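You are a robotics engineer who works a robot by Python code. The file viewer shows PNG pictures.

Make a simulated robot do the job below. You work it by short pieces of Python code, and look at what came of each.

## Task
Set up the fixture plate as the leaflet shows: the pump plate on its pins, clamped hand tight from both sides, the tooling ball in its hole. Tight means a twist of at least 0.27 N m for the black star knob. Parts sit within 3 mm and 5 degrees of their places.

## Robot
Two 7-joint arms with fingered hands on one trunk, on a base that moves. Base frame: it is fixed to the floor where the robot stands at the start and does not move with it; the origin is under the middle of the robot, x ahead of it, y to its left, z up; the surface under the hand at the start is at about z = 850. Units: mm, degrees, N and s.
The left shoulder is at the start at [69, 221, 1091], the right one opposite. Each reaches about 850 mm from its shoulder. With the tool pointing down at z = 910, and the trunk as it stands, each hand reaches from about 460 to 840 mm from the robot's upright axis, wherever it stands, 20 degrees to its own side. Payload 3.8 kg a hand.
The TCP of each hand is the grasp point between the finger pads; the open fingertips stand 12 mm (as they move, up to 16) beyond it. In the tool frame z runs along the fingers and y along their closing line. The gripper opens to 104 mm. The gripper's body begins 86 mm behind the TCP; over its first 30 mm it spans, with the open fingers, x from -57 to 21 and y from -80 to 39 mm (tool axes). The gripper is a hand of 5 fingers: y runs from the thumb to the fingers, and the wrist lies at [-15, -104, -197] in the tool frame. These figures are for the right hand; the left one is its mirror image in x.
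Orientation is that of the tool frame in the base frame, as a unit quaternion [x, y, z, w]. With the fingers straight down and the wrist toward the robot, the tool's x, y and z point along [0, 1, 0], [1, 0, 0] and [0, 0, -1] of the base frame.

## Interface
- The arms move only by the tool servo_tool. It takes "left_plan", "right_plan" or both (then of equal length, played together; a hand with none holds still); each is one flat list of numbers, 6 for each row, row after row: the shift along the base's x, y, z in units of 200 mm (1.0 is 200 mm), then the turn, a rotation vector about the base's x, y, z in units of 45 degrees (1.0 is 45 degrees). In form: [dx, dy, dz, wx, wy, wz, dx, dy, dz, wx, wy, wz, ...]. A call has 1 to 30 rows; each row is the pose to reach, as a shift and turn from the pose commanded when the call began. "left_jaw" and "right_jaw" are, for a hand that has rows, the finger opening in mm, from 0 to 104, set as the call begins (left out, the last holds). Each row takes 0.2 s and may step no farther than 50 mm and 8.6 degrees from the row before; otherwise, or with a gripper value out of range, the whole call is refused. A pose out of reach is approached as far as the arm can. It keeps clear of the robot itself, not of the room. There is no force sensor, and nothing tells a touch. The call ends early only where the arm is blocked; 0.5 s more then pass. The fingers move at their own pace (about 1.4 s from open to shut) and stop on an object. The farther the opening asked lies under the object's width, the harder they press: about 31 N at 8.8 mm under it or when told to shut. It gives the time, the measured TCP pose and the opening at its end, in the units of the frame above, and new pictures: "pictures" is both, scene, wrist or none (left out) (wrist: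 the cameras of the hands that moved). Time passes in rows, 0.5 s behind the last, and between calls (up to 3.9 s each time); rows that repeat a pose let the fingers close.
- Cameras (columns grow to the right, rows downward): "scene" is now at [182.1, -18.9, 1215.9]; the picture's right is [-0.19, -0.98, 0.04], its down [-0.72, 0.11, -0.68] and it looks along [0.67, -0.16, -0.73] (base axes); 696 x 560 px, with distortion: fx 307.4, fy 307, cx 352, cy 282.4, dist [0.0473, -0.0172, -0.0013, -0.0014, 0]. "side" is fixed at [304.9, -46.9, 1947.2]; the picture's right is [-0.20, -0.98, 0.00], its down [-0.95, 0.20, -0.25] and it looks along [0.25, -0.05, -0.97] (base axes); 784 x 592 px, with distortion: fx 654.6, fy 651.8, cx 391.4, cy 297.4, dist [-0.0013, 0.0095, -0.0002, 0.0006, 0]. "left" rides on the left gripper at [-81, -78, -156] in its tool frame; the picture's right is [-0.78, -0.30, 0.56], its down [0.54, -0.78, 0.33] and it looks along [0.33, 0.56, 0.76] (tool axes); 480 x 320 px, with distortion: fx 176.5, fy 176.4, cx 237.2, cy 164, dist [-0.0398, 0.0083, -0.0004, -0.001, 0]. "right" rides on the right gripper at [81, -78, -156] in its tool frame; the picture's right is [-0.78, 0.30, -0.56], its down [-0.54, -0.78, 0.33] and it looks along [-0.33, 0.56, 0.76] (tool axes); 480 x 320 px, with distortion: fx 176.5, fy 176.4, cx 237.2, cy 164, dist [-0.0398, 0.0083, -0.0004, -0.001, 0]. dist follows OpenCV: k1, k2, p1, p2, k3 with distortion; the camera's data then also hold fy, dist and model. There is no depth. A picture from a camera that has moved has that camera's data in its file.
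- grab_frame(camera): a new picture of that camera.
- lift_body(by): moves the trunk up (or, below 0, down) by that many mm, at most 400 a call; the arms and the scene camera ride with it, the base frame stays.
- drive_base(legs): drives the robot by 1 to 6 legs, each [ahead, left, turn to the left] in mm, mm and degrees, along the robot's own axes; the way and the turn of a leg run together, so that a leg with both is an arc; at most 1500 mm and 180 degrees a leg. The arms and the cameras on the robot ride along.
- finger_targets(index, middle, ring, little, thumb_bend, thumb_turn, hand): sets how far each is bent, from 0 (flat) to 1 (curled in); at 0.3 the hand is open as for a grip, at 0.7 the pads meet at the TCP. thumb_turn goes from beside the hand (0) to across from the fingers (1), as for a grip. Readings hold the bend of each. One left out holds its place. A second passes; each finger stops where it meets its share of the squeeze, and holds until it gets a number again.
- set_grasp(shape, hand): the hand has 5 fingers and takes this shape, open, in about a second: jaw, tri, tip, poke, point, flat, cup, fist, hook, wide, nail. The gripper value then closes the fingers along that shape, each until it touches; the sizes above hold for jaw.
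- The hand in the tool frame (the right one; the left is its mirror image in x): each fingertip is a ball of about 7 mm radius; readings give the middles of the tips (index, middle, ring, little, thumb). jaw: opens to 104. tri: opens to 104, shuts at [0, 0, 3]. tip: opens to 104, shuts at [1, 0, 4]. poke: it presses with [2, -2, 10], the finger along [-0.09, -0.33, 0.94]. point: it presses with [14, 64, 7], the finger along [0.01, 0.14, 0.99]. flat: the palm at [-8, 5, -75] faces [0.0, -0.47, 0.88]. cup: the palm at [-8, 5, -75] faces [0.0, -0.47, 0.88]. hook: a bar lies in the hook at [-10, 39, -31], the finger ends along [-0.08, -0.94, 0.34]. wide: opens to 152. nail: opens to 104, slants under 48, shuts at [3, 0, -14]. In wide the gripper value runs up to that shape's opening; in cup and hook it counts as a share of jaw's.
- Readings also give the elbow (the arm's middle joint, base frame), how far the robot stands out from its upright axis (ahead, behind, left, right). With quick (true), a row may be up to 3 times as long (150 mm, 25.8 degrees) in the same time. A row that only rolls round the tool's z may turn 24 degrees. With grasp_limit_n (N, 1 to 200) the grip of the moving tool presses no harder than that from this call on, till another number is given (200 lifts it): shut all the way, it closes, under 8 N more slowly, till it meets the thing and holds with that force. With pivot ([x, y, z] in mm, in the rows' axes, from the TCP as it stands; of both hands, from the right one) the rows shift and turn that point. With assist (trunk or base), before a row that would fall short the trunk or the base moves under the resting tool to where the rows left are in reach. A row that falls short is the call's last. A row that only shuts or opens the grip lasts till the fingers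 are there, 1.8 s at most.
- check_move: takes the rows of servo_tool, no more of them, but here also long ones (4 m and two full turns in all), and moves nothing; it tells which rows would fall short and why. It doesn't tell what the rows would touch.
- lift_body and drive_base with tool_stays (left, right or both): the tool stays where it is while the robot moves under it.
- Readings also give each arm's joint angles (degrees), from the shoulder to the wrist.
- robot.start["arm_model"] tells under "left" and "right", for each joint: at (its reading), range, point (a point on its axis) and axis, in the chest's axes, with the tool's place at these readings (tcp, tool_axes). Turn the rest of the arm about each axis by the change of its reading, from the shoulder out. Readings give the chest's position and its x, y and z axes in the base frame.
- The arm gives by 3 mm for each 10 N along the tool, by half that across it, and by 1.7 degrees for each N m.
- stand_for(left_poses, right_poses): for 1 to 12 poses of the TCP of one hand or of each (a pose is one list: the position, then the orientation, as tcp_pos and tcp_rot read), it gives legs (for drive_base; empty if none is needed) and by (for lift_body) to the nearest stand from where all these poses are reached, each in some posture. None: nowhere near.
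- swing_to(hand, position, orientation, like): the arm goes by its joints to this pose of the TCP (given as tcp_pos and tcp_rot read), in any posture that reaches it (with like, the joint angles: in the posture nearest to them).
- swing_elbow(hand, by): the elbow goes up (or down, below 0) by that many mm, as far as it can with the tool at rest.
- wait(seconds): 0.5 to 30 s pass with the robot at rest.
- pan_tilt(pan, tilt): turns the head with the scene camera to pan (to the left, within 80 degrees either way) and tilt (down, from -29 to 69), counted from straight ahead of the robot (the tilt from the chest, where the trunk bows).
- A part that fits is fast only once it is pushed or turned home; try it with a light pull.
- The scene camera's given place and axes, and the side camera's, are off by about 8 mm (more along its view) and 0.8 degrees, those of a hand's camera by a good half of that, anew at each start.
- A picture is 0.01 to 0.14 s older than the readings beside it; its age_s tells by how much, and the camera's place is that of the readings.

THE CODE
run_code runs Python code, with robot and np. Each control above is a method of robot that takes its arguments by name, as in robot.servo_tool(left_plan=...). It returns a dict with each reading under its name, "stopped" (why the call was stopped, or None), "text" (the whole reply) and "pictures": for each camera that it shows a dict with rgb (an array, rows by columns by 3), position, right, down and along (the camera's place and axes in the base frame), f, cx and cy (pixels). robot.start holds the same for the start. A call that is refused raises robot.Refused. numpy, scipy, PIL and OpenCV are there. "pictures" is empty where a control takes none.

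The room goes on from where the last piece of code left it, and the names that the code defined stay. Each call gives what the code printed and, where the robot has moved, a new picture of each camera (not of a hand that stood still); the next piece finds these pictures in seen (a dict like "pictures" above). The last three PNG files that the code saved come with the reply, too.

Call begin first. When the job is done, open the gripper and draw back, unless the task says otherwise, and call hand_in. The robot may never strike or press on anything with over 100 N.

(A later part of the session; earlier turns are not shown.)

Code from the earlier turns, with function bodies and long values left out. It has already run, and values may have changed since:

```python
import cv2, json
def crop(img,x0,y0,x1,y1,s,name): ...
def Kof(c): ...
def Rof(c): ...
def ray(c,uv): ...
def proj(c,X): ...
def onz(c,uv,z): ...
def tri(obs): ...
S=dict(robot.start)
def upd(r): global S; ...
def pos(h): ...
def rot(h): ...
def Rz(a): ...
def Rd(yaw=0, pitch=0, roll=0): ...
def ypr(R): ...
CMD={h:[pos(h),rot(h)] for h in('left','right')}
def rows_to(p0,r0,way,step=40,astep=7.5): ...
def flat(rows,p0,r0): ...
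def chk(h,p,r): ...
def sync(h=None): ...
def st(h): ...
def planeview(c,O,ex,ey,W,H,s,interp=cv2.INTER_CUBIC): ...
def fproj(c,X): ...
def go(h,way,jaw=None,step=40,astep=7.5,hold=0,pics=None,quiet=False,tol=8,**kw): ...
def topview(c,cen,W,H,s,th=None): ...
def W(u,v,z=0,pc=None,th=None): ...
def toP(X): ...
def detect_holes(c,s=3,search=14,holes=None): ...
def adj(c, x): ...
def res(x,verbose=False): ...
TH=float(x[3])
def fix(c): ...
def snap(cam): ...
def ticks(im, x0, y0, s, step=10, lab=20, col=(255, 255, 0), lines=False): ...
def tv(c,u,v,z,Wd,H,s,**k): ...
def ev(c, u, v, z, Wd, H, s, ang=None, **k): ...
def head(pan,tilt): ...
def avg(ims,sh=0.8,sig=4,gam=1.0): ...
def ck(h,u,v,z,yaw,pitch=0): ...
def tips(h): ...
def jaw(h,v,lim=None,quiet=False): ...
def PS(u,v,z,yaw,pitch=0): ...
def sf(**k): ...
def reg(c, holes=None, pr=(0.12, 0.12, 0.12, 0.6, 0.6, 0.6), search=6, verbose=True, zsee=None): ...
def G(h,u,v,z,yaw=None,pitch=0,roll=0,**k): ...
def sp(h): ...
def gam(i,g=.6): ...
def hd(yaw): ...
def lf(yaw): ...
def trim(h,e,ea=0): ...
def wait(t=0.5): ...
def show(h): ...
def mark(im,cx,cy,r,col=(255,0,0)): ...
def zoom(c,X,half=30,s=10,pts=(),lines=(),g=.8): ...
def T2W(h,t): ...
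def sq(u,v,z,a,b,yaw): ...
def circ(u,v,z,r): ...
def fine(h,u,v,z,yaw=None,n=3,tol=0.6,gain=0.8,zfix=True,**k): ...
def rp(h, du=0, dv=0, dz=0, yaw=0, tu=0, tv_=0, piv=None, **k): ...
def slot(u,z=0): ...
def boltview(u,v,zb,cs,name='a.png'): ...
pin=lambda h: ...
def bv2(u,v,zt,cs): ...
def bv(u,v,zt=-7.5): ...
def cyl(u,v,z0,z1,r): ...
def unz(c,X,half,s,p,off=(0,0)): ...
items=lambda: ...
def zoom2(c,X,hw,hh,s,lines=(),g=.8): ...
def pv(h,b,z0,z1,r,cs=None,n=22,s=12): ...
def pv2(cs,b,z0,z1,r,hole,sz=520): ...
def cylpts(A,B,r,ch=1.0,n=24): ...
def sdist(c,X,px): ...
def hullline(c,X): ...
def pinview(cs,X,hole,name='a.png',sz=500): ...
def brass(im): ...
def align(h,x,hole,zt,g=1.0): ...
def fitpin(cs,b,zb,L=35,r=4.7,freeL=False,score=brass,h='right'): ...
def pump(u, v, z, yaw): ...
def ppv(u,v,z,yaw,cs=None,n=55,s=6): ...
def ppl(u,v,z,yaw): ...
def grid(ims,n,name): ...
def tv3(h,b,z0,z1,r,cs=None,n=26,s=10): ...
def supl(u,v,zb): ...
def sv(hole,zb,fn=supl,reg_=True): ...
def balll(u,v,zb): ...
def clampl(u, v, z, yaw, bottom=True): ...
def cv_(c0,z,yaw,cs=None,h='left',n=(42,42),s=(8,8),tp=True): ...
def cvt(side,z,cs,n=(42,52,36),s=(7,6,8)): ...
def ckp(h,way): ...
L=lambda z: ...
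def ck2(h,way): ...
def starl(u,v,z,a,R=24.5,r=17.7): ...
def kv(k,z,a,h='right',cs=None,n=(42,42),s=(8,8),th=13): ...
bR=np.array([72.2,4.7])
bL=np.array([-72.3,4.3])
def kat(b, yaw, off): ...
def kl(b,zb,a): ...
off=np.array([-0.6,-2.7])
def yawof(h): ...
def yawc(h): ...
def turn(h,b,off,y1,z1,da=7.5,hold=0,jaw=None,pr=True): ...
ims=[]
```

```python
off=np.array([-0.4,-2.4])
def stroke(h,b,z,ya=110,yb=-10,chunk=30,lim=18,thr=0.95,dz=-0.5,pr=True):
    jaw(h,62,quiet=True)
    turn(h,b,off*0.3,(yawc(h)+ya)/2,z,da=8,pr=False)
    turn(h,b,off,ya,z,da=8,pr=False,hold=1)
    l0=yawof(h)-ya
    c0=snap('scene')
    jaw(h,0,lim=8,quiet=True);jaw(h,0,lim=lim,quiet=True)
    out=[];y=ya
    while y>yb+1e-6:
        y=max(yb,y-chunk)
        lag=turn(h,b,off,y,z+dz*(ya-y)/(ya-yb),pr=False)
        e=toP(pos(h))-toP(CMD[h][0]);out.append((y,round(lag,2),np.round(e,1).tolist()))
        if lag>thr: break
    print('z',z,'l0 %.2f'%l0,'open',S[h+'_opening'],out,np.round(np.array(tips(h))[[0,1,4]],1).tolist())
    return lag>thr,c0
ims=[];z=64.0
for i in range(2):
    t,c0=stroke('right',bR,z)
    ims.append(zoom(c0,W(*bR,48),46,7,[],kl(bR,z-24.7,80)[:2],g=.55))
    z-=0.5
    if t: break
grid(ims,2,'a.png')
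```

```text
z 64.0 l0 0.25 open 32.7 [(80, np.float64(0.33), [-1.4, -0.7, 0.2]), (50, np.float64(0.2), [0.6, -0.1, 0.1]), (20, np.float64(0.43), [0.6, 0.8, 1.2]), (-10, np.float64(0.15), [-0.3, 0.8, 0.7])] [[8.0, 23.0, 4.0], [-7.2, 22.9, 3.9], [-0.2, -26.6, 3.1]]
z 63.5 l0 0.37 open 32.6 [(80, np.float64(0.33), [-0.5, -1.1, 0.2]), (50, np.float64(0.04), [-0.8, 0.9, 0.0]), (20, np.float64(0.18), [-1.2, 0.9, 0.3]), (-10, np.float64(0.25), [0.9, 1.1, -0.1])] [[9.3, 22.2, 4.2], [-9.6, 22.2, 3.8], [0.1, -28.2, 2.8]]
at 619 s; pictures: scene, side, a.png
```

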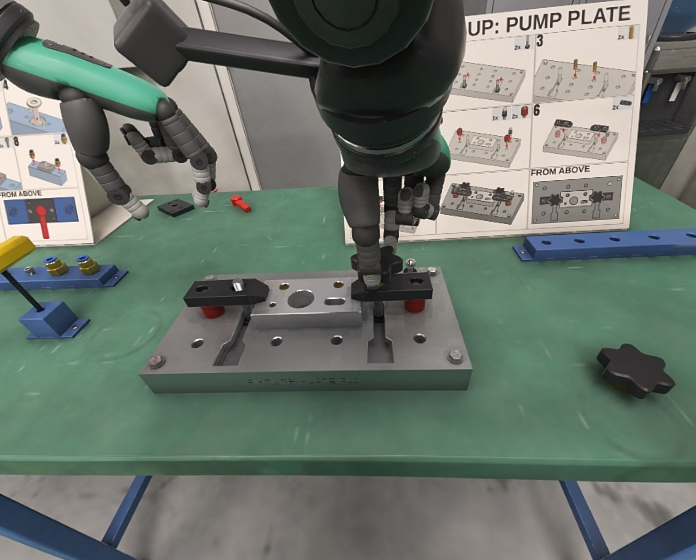

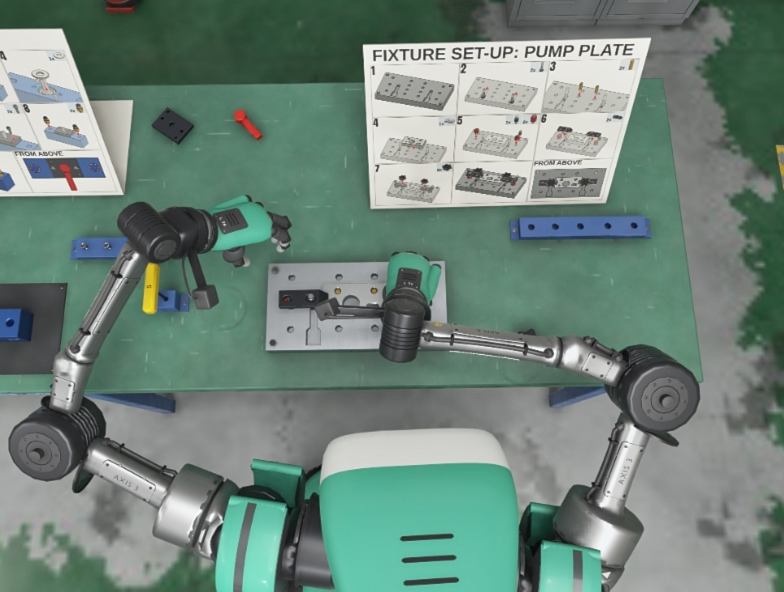

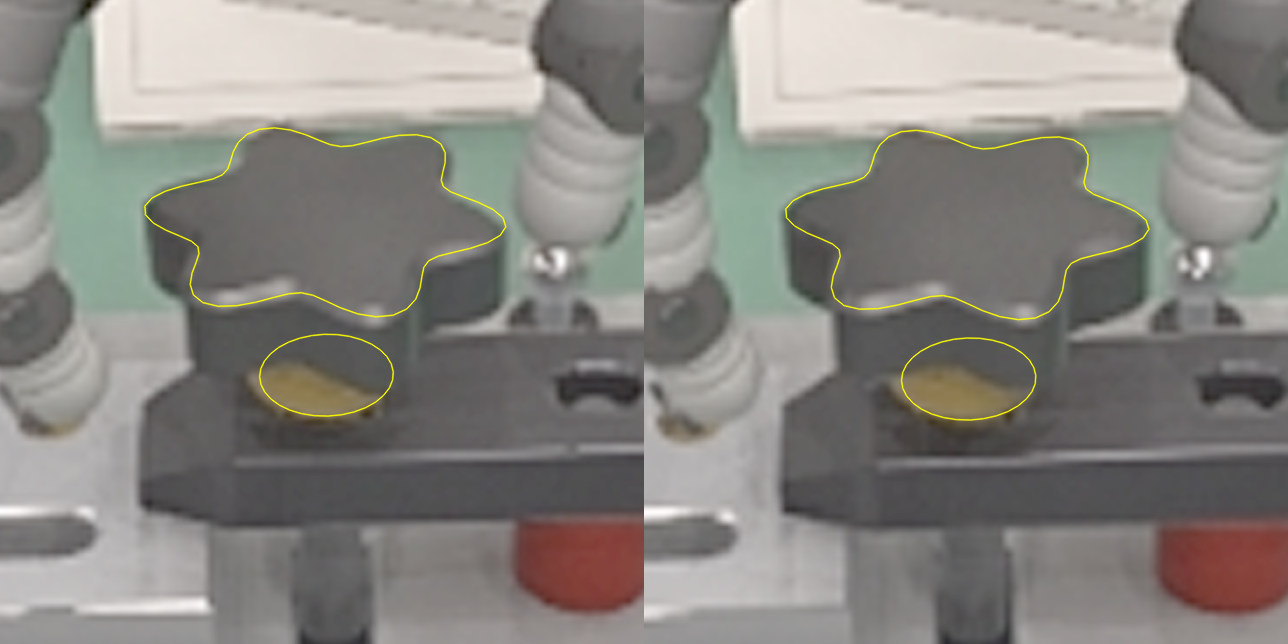

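```python
ims=[]
for i in range(4):
    t,c0=stroke('right',bR,z)
    ims.append(zoom(c0,W(*bR,48),46,6,[],kl(bR,z-24.7,80)[:2],g=.55))
    z-=0.5
    if t: break
grid(ims,2,'a.png'); print(toP(c0['position']))
```

```text
z 63.0 l0 0.25 open 32.5 [(80, np.float64(0.1), [-1.3, -0.8, 0.1]), (50, np.float64(0.2), [-0.2, 0.1, 0.3]), (20, np.float64(0.1), [0.9, -0.4, 1.5]), (-10, np.float64(-0.01), [-0.5, -0.7, 0.3])] [[8.9, 22.7, 3.3], [-8.5, 22.4, 3.7], [1.2, -27.2, 3.2]]
z 62.5 l0 0.25 open 33.1 [(80, np.float64(0.1), [-0.4, 0.3, 0.5]), (50, np.float64(0.2), [-0.1, 0.4, 0.7]), (20, np.float64(0.1), [-0.6, 0.6, 0.5]), (-10, np.float64(0.09), [0.4, 0.5, 0.9])] [[9.0, 20.5, 3.7], [-9.1, 22.2, 3.2], [-0.2, -28.2, 3.2]]
z 62.0 l0 0.48 open 34.5 [(80, np.float64(0.22), [-0.5, -0.1, 0.6]), (50, np.float64(0.04), [-1.6, 0.7, 0.8]), (20, np.float64(0.27), [-0.4, 0.5, 0.2]), (-10, np.float64(0.25), [0.5, -0.0, 0.7])] [[8.7, 23.0, 4.3], [-8.9, 24.3, 3.3], [-1.1, -27.2, 3.5]]
z 61.5 l0 -0.10 open 34.8 [(80, np.float64(0.22), [-0.3, 1.9, -0.1]), (50, np.float64(0.2), [-0.6, -0.6, 1.1]), (20, np.float64(0.02), [0.4, 0.2, 1.7]), (-10, np.float64(0.09), [-1.0, -0.0, -0.0])] [[9.2, 22.5, 3.4], [-8.6, 24.6, 4.0], [0.3, -27.1, 3.4]]
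[  69.94 -238.85  229.33]
at 673 s; pictures: scene, side, a.png
```

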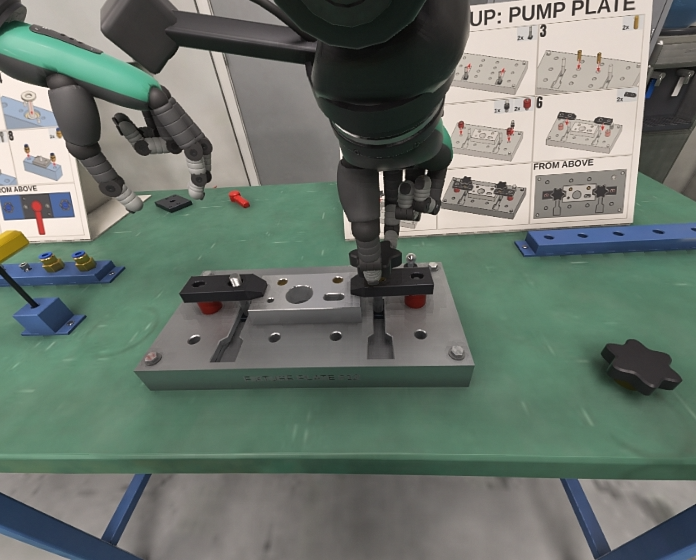

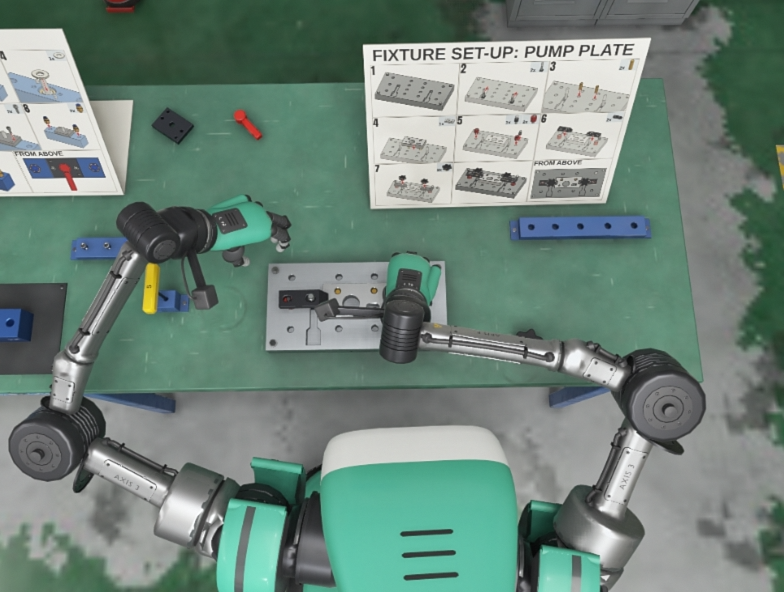

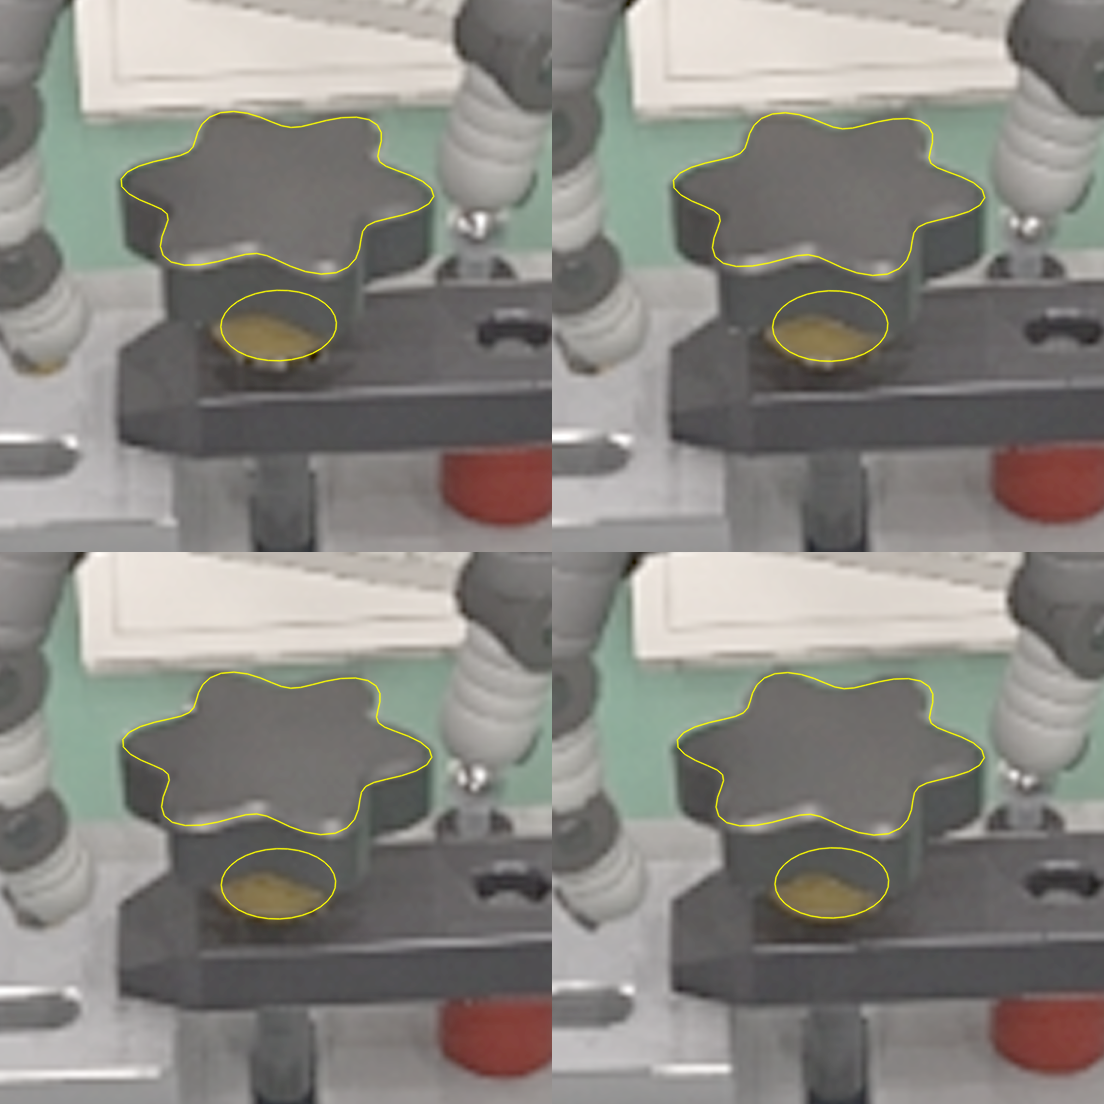

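```python
from scipy.ndimage import map_coordinates
from scipy.optimize import minimize
def fitstar(c,b,zt,a0,span=(-75,75),full=False):
    g=cv2.GaussianBlur(c['rgb'].astype(np.float32).mean(2),(0,0),0.5);g=np.minimum(g,130)
    d=toP(c['position'])[:2]-b;far=np.degrees(np.arctan2(d[0],-d[1]))
    t=far+np.arange(span[0],span[1]+1,2.)
    def sc(p):
        du,dz,a=p;o=0
        for k,w in((1.0,1),(-1.0,-1)):
            rr=21.1+3.4*np.cos(np.radians(6*(t-a)))+k*1.3
            q=fproj(c,W(b[0]+du-rr*np.sin(np.radians(t)),b[1]+rr*np.cos(np.radians(t)),zt+dz))
            o+=w*map_coordinates(g,[q[:,1],q[:,0]],order=1).mean()
        return -o
    best=min(((0,dz,a) for a in (np.arange(-30,30,3.) if full else np.arange(-15,16,3.))+a0 for dz in(-1.5,0,1.5)),key=sc)
    r=minimize(sc,best,method='Nelder-Mead',options=dict(initial_simplex=np.array(best)+np.vstack([np.zeros(3),np.diag([.6,.6,2])]),xatol=.02,fatol=.005))
    return np.round([r.x[0],zt+r.x[1],r.x[2],-r.fun],2)
print(fitstar(c0,bR,63.8,80))
def stroke(h,b,z,ya=110,sw=120,chunk=30,lim=18,thr=0.8,dz=-0.5,fit=True):
    jaw(h,62,quiet=True)
    turn(h,b,off*0.3,(yawc(h)+ya)/2,z,da=8,pr=False)
    turn(h,b,off,ya,z,da=8,pr=False,hold=1)
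    c0=snap('scene');f=fitstar(c0,b,z+2.3,ya-30)
    if fit and abs(f[2]+30-ya)>1:
        ya=round(f[2]+30,1);turn(h,b,off,ya,z,da=8,pr=False,hold=1)
    l0=yawof(h)-ya;yb=ya-sw
    jaw(h,0,lim=8,quiet=True);jaw(h,0,lim=lim,quiet=True)
    out=[];y=ya;E=[]
    while y>yb+1e-6:
        y=max(yb,y-chunk)
        lag=turn(h,b,off,y,z+dz*(ya-y)/(ya-yb),pr=False)
        E.append(toP(pos(h))-toP(CMD[h][0]));out.append(round(float(lag),2))
        if lag>thr: break
    print('z',z,'fit',f,'ya',ya,'->',round(y,1),'l0 %.2f'%l0,'open',S[h+'_opening'],out,'E',np.round(np.mean(E,0),1),np.round(np.array(tips(h))[[0,1,4]],1).tolist())
    return lag>thr,c0,f,ya
ims=[];ya=113
for i in range(3):
    t,c0,f,ya=stroke('right',bR,z,ya=ya,chunk=15)
    ims.append(zoom(c0,W(*bR,48),46,6,[],kl(bR+[f[0],0],f[1]-27,f[2])[:2],g=.55))
    z-=0.5
    if t: break
grid(ims,3,'a.png')
```

```text
[-0.26 63.88 82.75 30.84]
z 61.0 fit [-0.11 63.28 84.56 30.44] ya 114.6 -> -5.4 l0 -0.09 open 31.2 [0.21, 0.14, 0.38, 0.37, 0.09, 0.14, 0.28, 0.0] E [-0.5  0.3  0.3] [[9.5, 22.8, 4.4], [-7.5, 23.1, 3.9], [0.1, -26.9, 2.8]]
z 60.5 fit [-0.28 62.88 87.34 29.66] ya 117.3 -> -2.7 l0 0.11 open 33.2 [0.14, 0.21, 0.07, 0.03, 0.26, 0.3, -0.07, 0.24] E [-0.7  0.1  0. ] [[7.6, 22.6, 4.8], [-8.5, 23.0, 3.0], [-0.8, -27.2, 2.9]]
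z 60.0 fit [-0.05 62.35 87.77 31.61] ya 117.3 -> -2.7 l0 0.33 open 35.5 [0.26, 0.34, 0.07, 0.39, 0.0, 0.3, 0.26, 0.4] E [-0.5  0.4 -0.2] [[9.2, 23.1, 3.5], [-9.0, 24.8, 3.6], [0.7, -27.1, 2.5]]
at 721 s; pictures: scene, right, side, a.png
```

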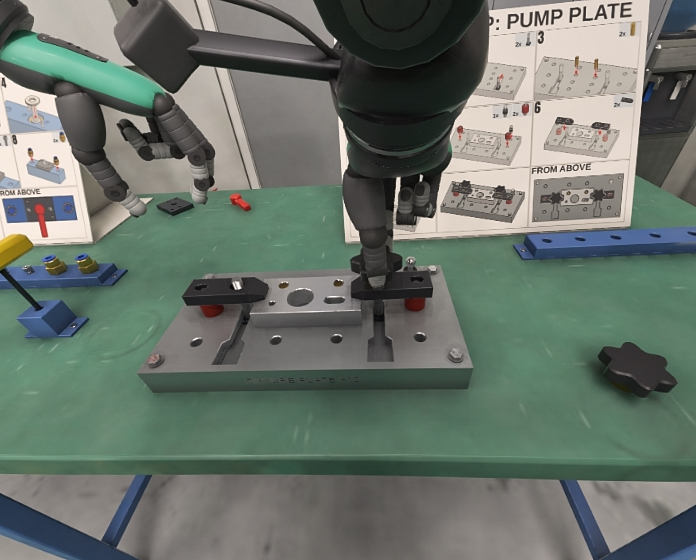

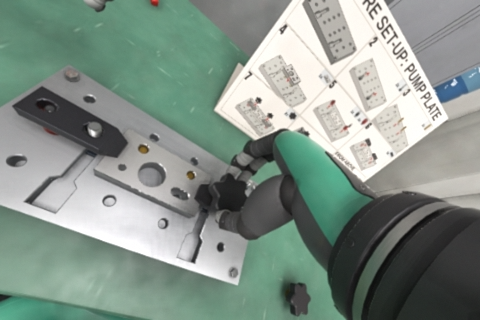

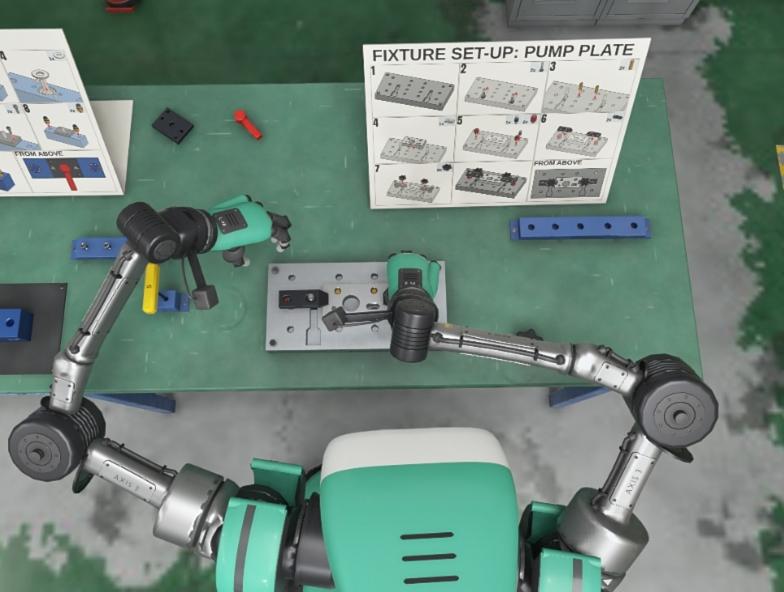

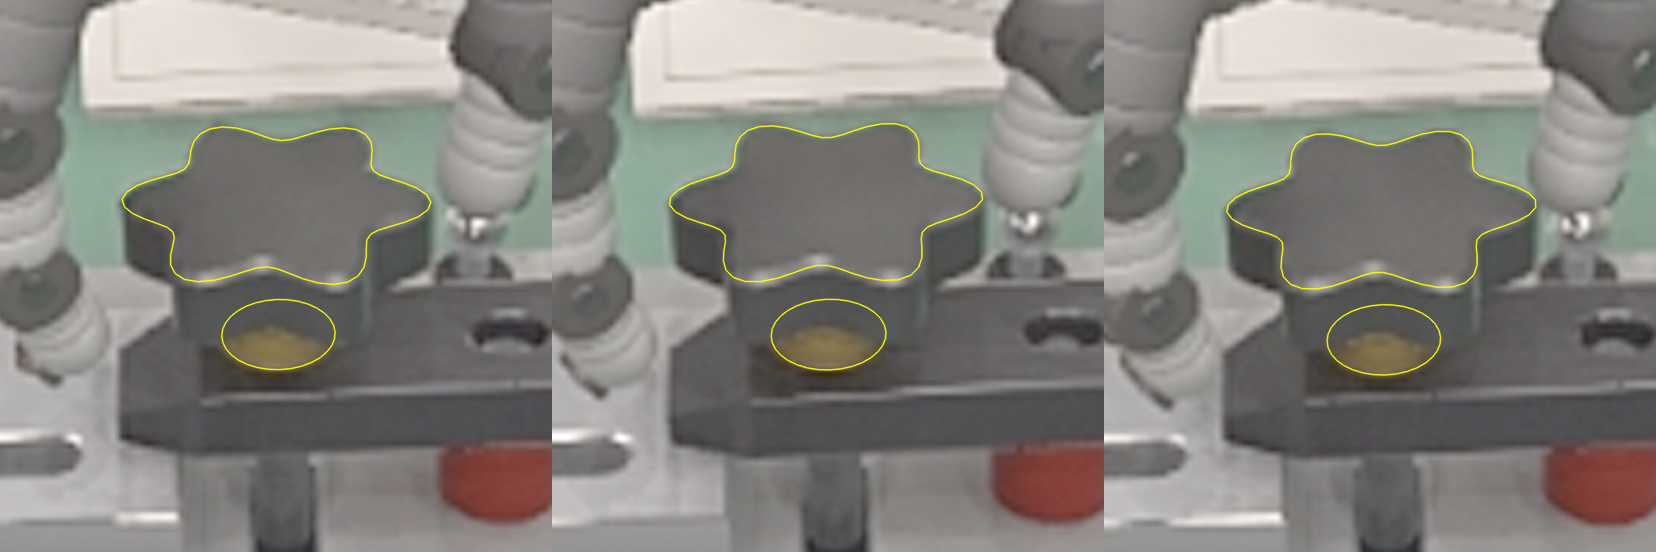

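```python
ims=[]
for i in range(3):
    t,c0,f,ya=stroke('right',bR,max(z,58.5),ya=min(ya,118),chunk=15,dz=-0.3,thr=0.65)
    ims.append(zoom(c0,W(*bR,48),46,6,[],kl(bR+[f[0],0],f[1]-27,f[2])[:2],g=.55))
    z-=0.5
    if t: break
grid(ims,3,'a.png')
```

```text
z 59.5 fit [-0.42 62.02 91.43 32.34] ya 121.4 -> 1.4 l0 0.08 open 32.2 [0.28, 0.15, 0.31, 0.42, -0.05, 0.15, 0.21, 0.04] E [-1.  -0.3  0.1] [[9.1, 22.7, 3.3], [-8.5, 23.4, 4.4], [0.9, -26.4, 2.8]]
z 59.0 fit [-0.28 61.59 92.74 32.67] ya 122.7 -> 2.7 l0 0.06 open 32.1 [0.13, 0.46, 0.07, 0.46, 0.19, 0.18, 0.13, 0.12] E [-0.8  0.1  0.9] [[8.2, 21.9, 3.6], [-8.8, 21.8, 4.6], [-0.7, -27.9, 2.7]]
z 58.5 fit [-0.32 60.81 95.51 34.81] ya 125.5 -> 95.5 l0 0.18 open 32.3 [0.55, 0.75] E [-0.4  0.1  1.3] [[9.2, 19.8, 3.0], [-8.3, 24.7, 4.6], [-5.0, -25.5, 2.7]]
at 764 s; pictures: scene, right, side, a.png
```

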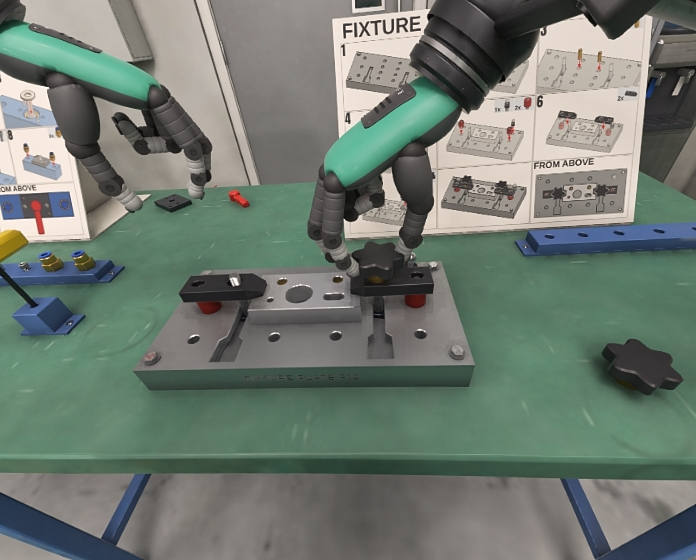

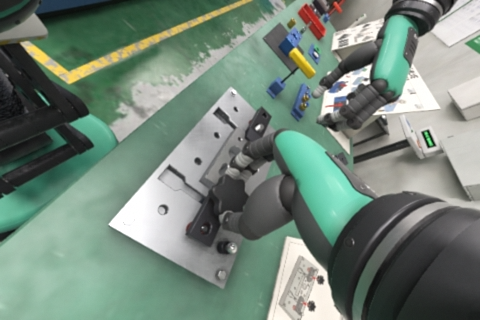

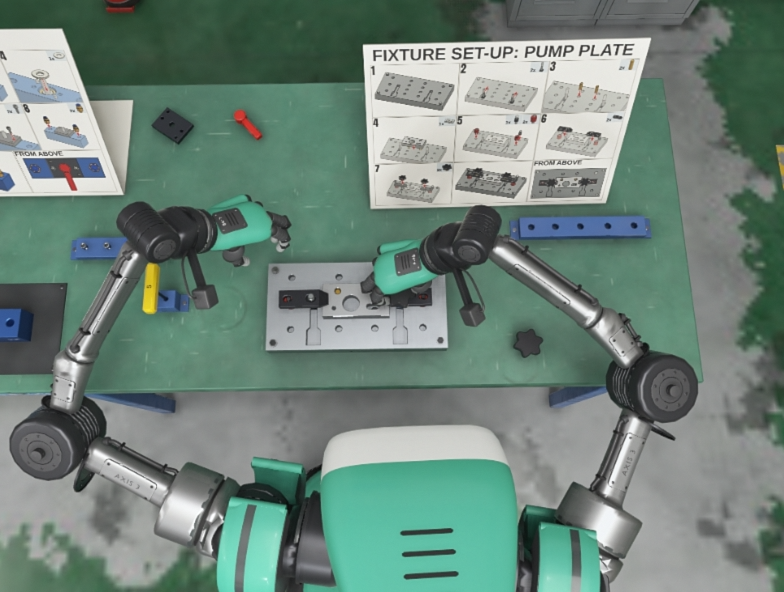

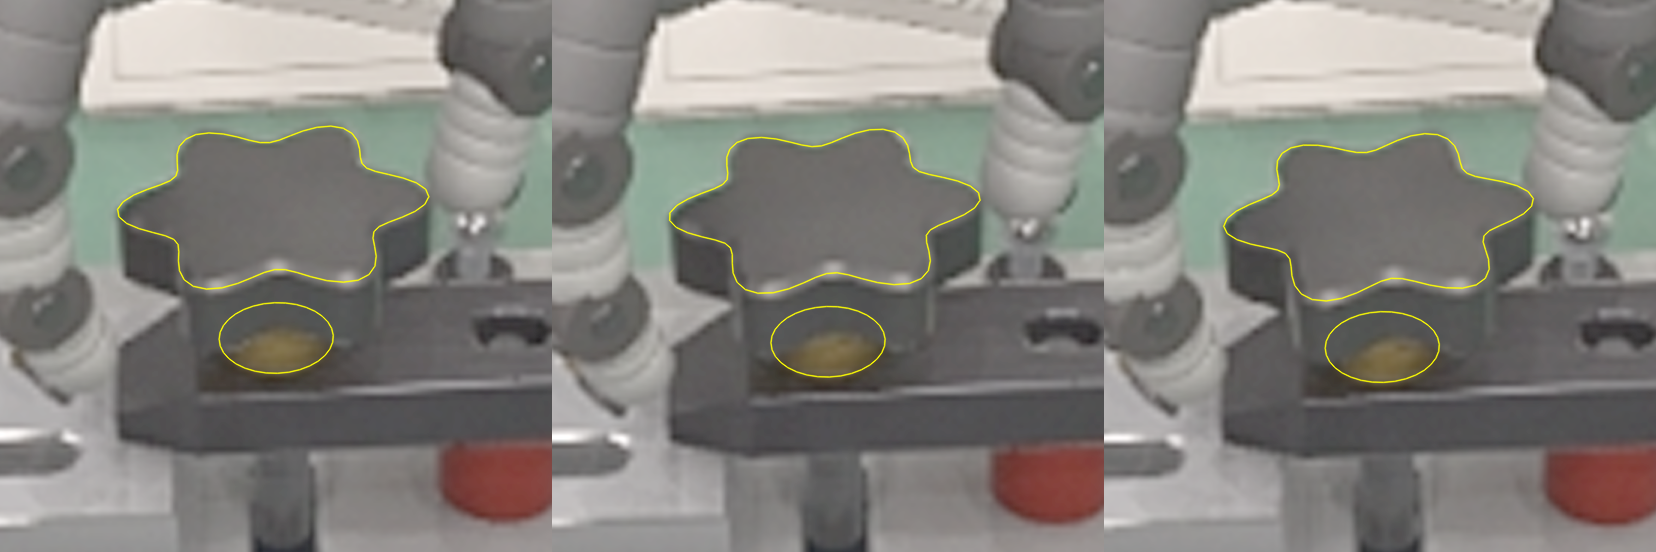

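```python
zR=58.5
c=snap('scene');f=fitstar(c,bR,60.8,75,span=(-55,55),full=True);print('knob',f)
ims=[zoom(c,W(*bR,48),46,6,[],kl(bR+[f[0],0],f[1]-27,f[2])[:2],g=.55)]
jaw('right',0,lim=30)
y=95.5
for i in range(4):
    y-=4
    lag=turn('right',bR,off,y,zR,hold=1)
    c=snap('scene');f=fitstar(c,bR,60.8,f[2],span=(-55,55));print('   knob',f)
    ims.append(zoom(c,W(*bR,48),46,6,[],kl(bR+[f[0],0],f[1]-27,f[2])[:2],g=.55))
    if lag>1.25: break
grid(ims,3,'a.png')
```

```text
knob [ 0.44 61.16 80.03 31.22]
tri 0 -> 27.6 [[9.2, 21.2, 4.3], [-11.0, 19.5, 3.2], [-24.8, -4.5, -65.8], [-37.5, -5.5, -71.2], [0.2, -24.3, 3.2]] [0.6, 0.61, 1.0, 1.0, 0.58, 1.0] {} None
yaw cmd 91.5 lag 0.85  z 58.1 err [ 0.5  0.1 -0.4] open 23.6 [[8.9, 20.2, 3.9], [-10.0, 15.7, 2.3], [-1.1, -23.1, 1.9]]
   knob [-0.71 59.38 80.85 43.03]
yaw cmd 87.5 lag 0.60  z 59.0 err [1.  0.8 0.5] open 23.5 [[8.9, 20.2, 3.9], [-10.9, 15.1, 1.9], [2.9, -22.9, 2.4]]
   knob [-0.01 59.03 70.54 41.33]
yaw cmd 83.5 lag 0.20  z 58.9 err [1.  0.8 0.4] open 22.2 [[11.0, 20.8, 4.7], [-9.4, 15.1, 2.1], [1.1, -22.7, 3.8]]
   knob [-0.16 59.01 70.52 41.98]
yaw cmd 79.5 lag 0.13  z 58.9 err [1.2 0.5 0.4] open 22.3 [[12.0, 20.3, 4.0], [-8.6, 16.1, 2.1], [1.1, -22.7, 3.8]]
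   knob [-0.64 58.88 68.1  41.99]
at 768 s; pictures: scene, right, side, a.png
```

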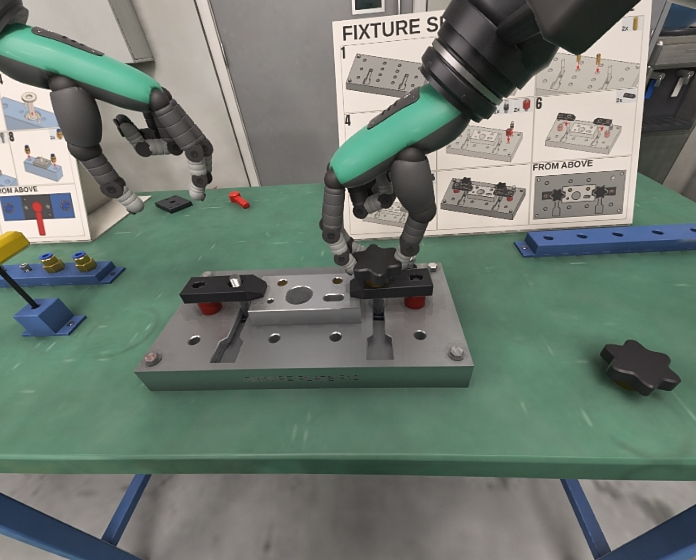

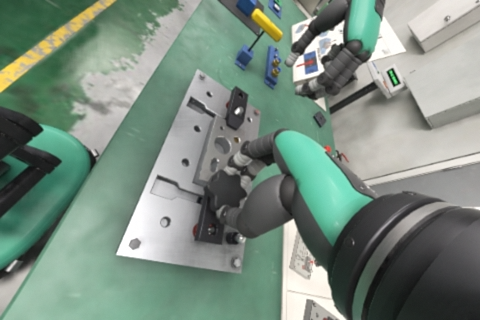

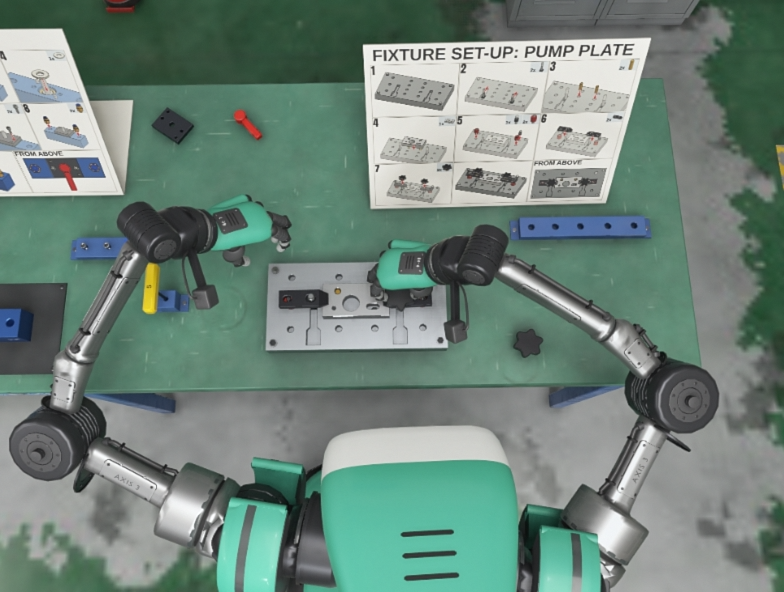

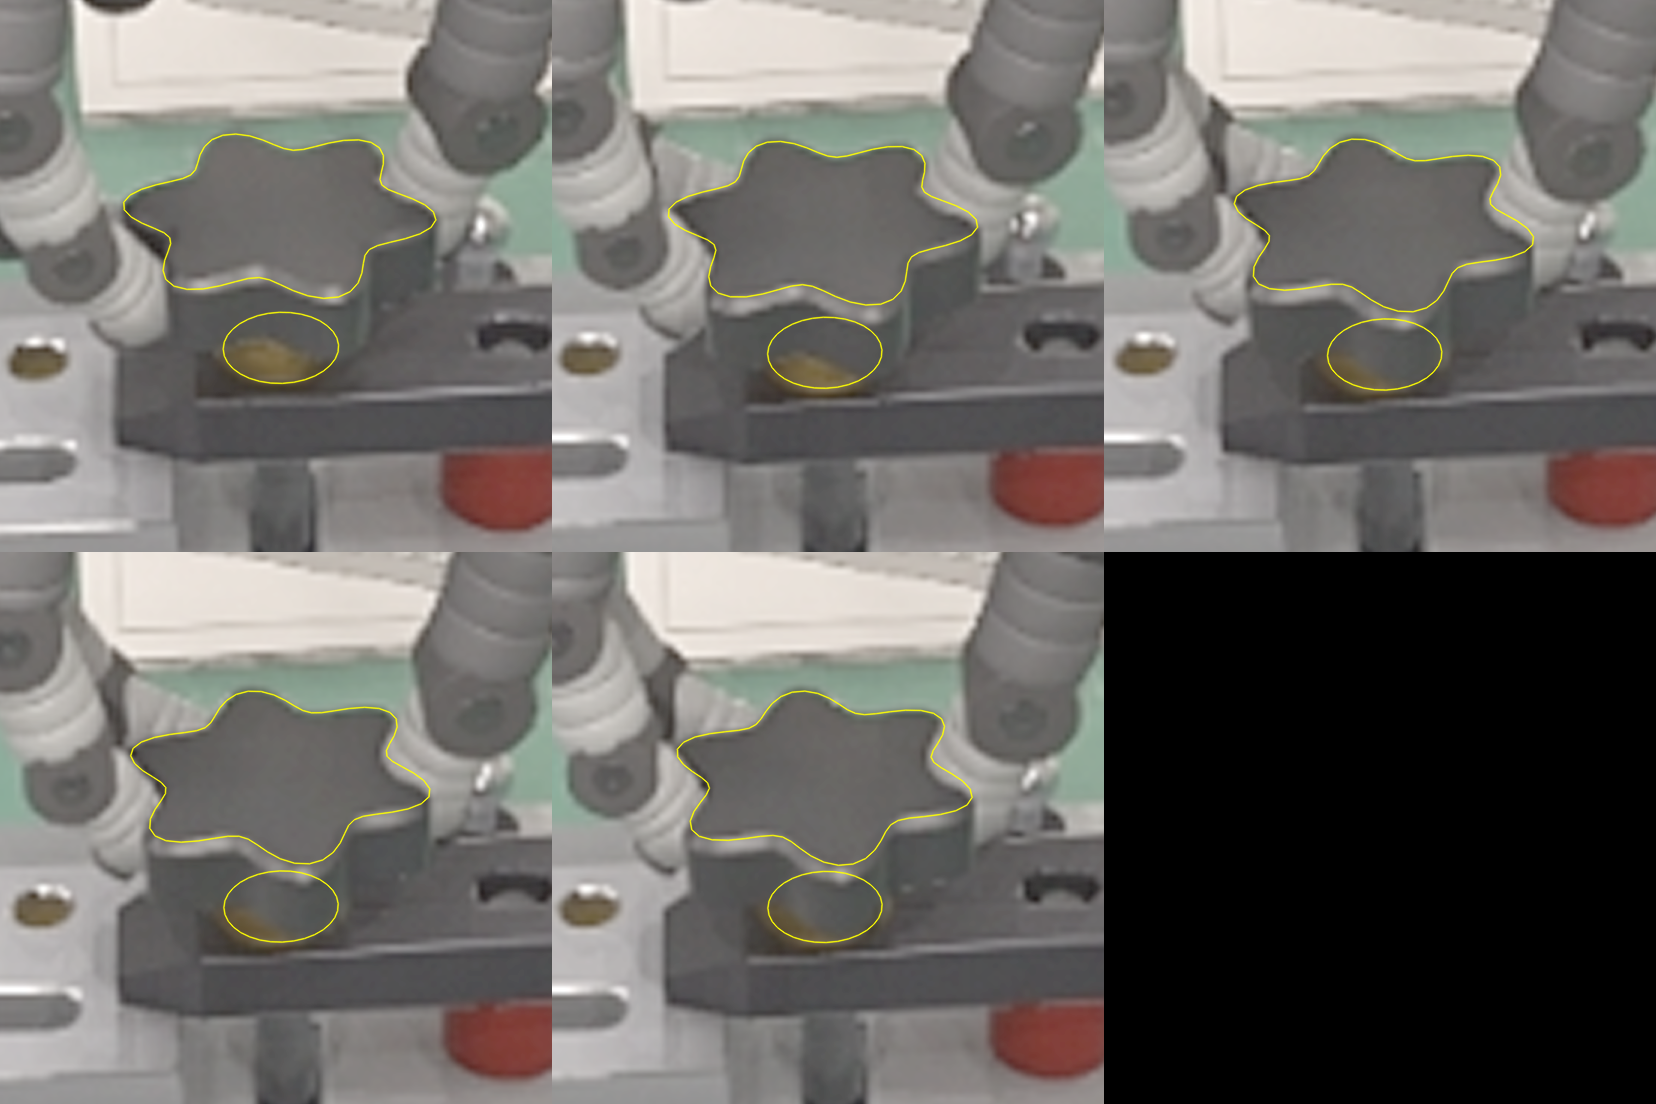

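```python
jaw('right',62)
G('right',*bR,100,step=10)
G('right',190,20,110,yaw=70,step=25)
cS=snap('scene');cR=snap('right');cO=snap('side');cL=snap('left')
def st_ims(cs,side=1,ang=68,zt=60.8,n=(52,40,24,30),s=(6,8,13,10)):
    b=bR if side>0 else bL
    return [zoom(c,W(side*84,5,36),nn,ss,[],[starl(*b,zt,ang)]+clampl(side*72,5,34,side*90),g=.55) for c,nn,ss in zip(cs,n,s)]
grid(st_ims([cS,cR,cO,cL]),2,'a.png')
```

```text
tri 62 -> 63.6 [[8.6, 38.2, 3.6], [-9.0, 37.8, 3.8], [-23.8, -6.7, -56.1], [-35.3, -8.0, -62.0], [0.5, -39.5, 3.1]] [0.46, 0.46, 0.95, 0.96, 0.45, 1.0] {} None
right uvz [ 72.17   4.45 100.78] ypr [79.63  0.25 -0.07] err [-0.03 -0.25  0.78] [ 0.13  0.25 -0.07] open 63.7 elbow [ 432. -170.  176.] q [127  25 -76  91 117 -75 -18]
right uvz [189.48  19.61 110.88] ypr [70.48  0.06 -0.22] err [-0.52 -0.39  0.88] [ 0.48  0.06 -0.22] open 63.7 elbow [ 494. -221.  168.] q [126  41 -75  94 118 -79 -20]
at 772 s; pictures: scene, right, side, a.png
```

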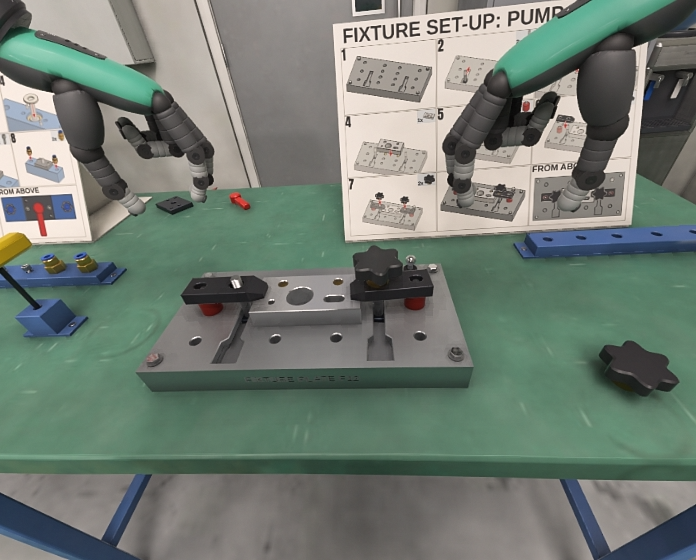

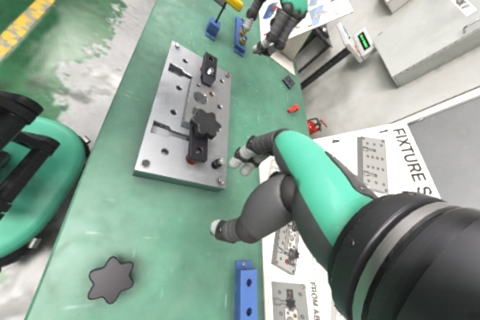

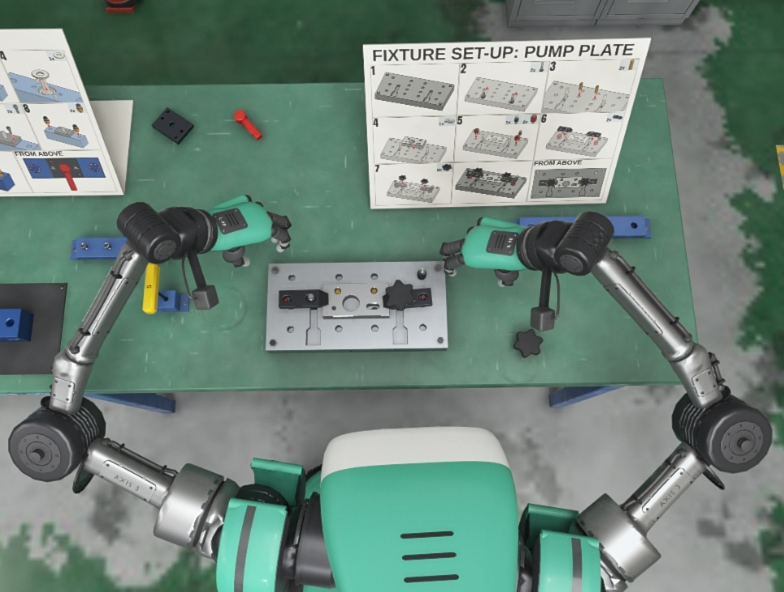

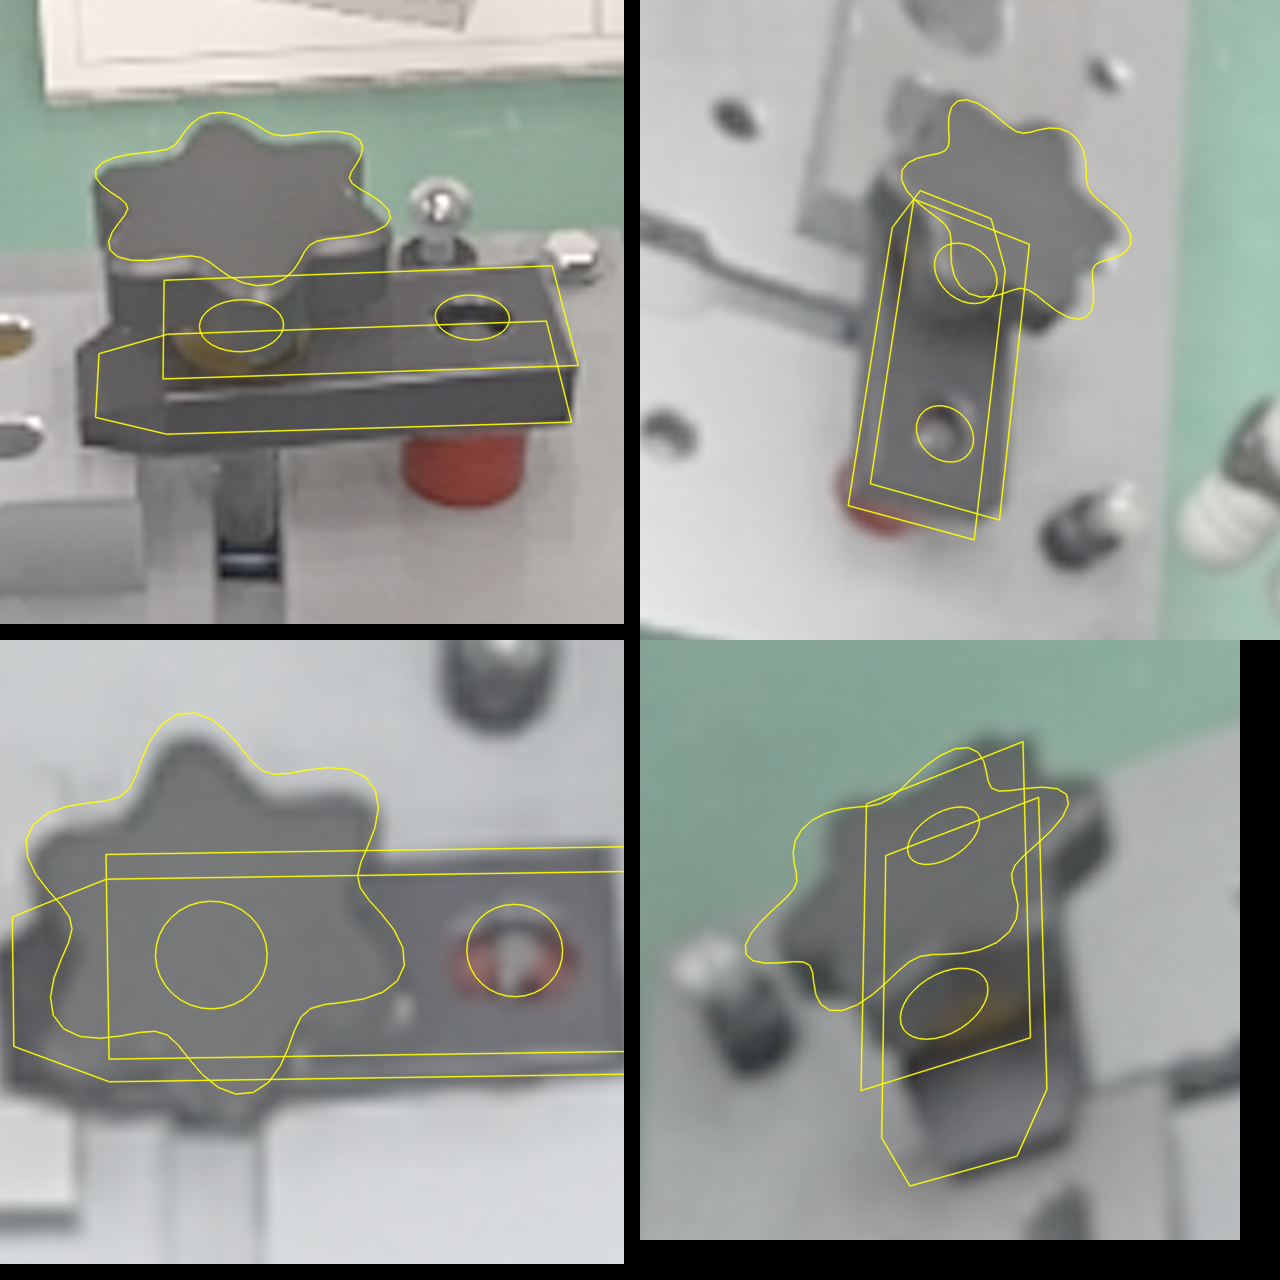

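```python
upd(robot.set_grasp(shape='tip',hand='right'))
jaw('right',62)
kR=np.array([72.2,1.4])
ckp('right',[(*kR,100,98),(*kR,58.5,98),(*kR,58.5,120),(*kR,58.5,140)])
G('right',*kR,100,yaw=98,step=25)
G('right',*kR,58,step=6,hold=1)
grid(kv(kR,60.8,68,n=(40,48),s=(8,7)),2,'a.png')
```

```text
tip 62 -> 61.8 [[-0.3, 37.3, 3.6], [-9.3, -4.4, -46.6], [-25.2, -6.9, -55.4], [-35.9, -7.4, -60.6], [0.5, -38.2, 3.1]] [0.46, 0.93, 0.95, 0.96, 0.46, 1.0] {} None
every row is in reach
right uvz [ 71.29   1.54 100.78] ypr [97.98 -0.11 -0.23] err [-0.91  0.14  0.78] [-0.02 -0.11 -0.23] open 62.8 elbow [ 411. -158.  168.] q [123  20 -72  83 122 -84 -37]
right uvz [71.85  0.73 58.98] ypr [98.2   0.12 -0.11] err [-0.35 -0.67  0.98] [ 0.2   0.12 -0.11] open 62.8 elbow [ 420. -157.  145.] q [120  22 -75  87 121 -80 -38]
at 778 s; pictures: scene, right, side, a.png
```

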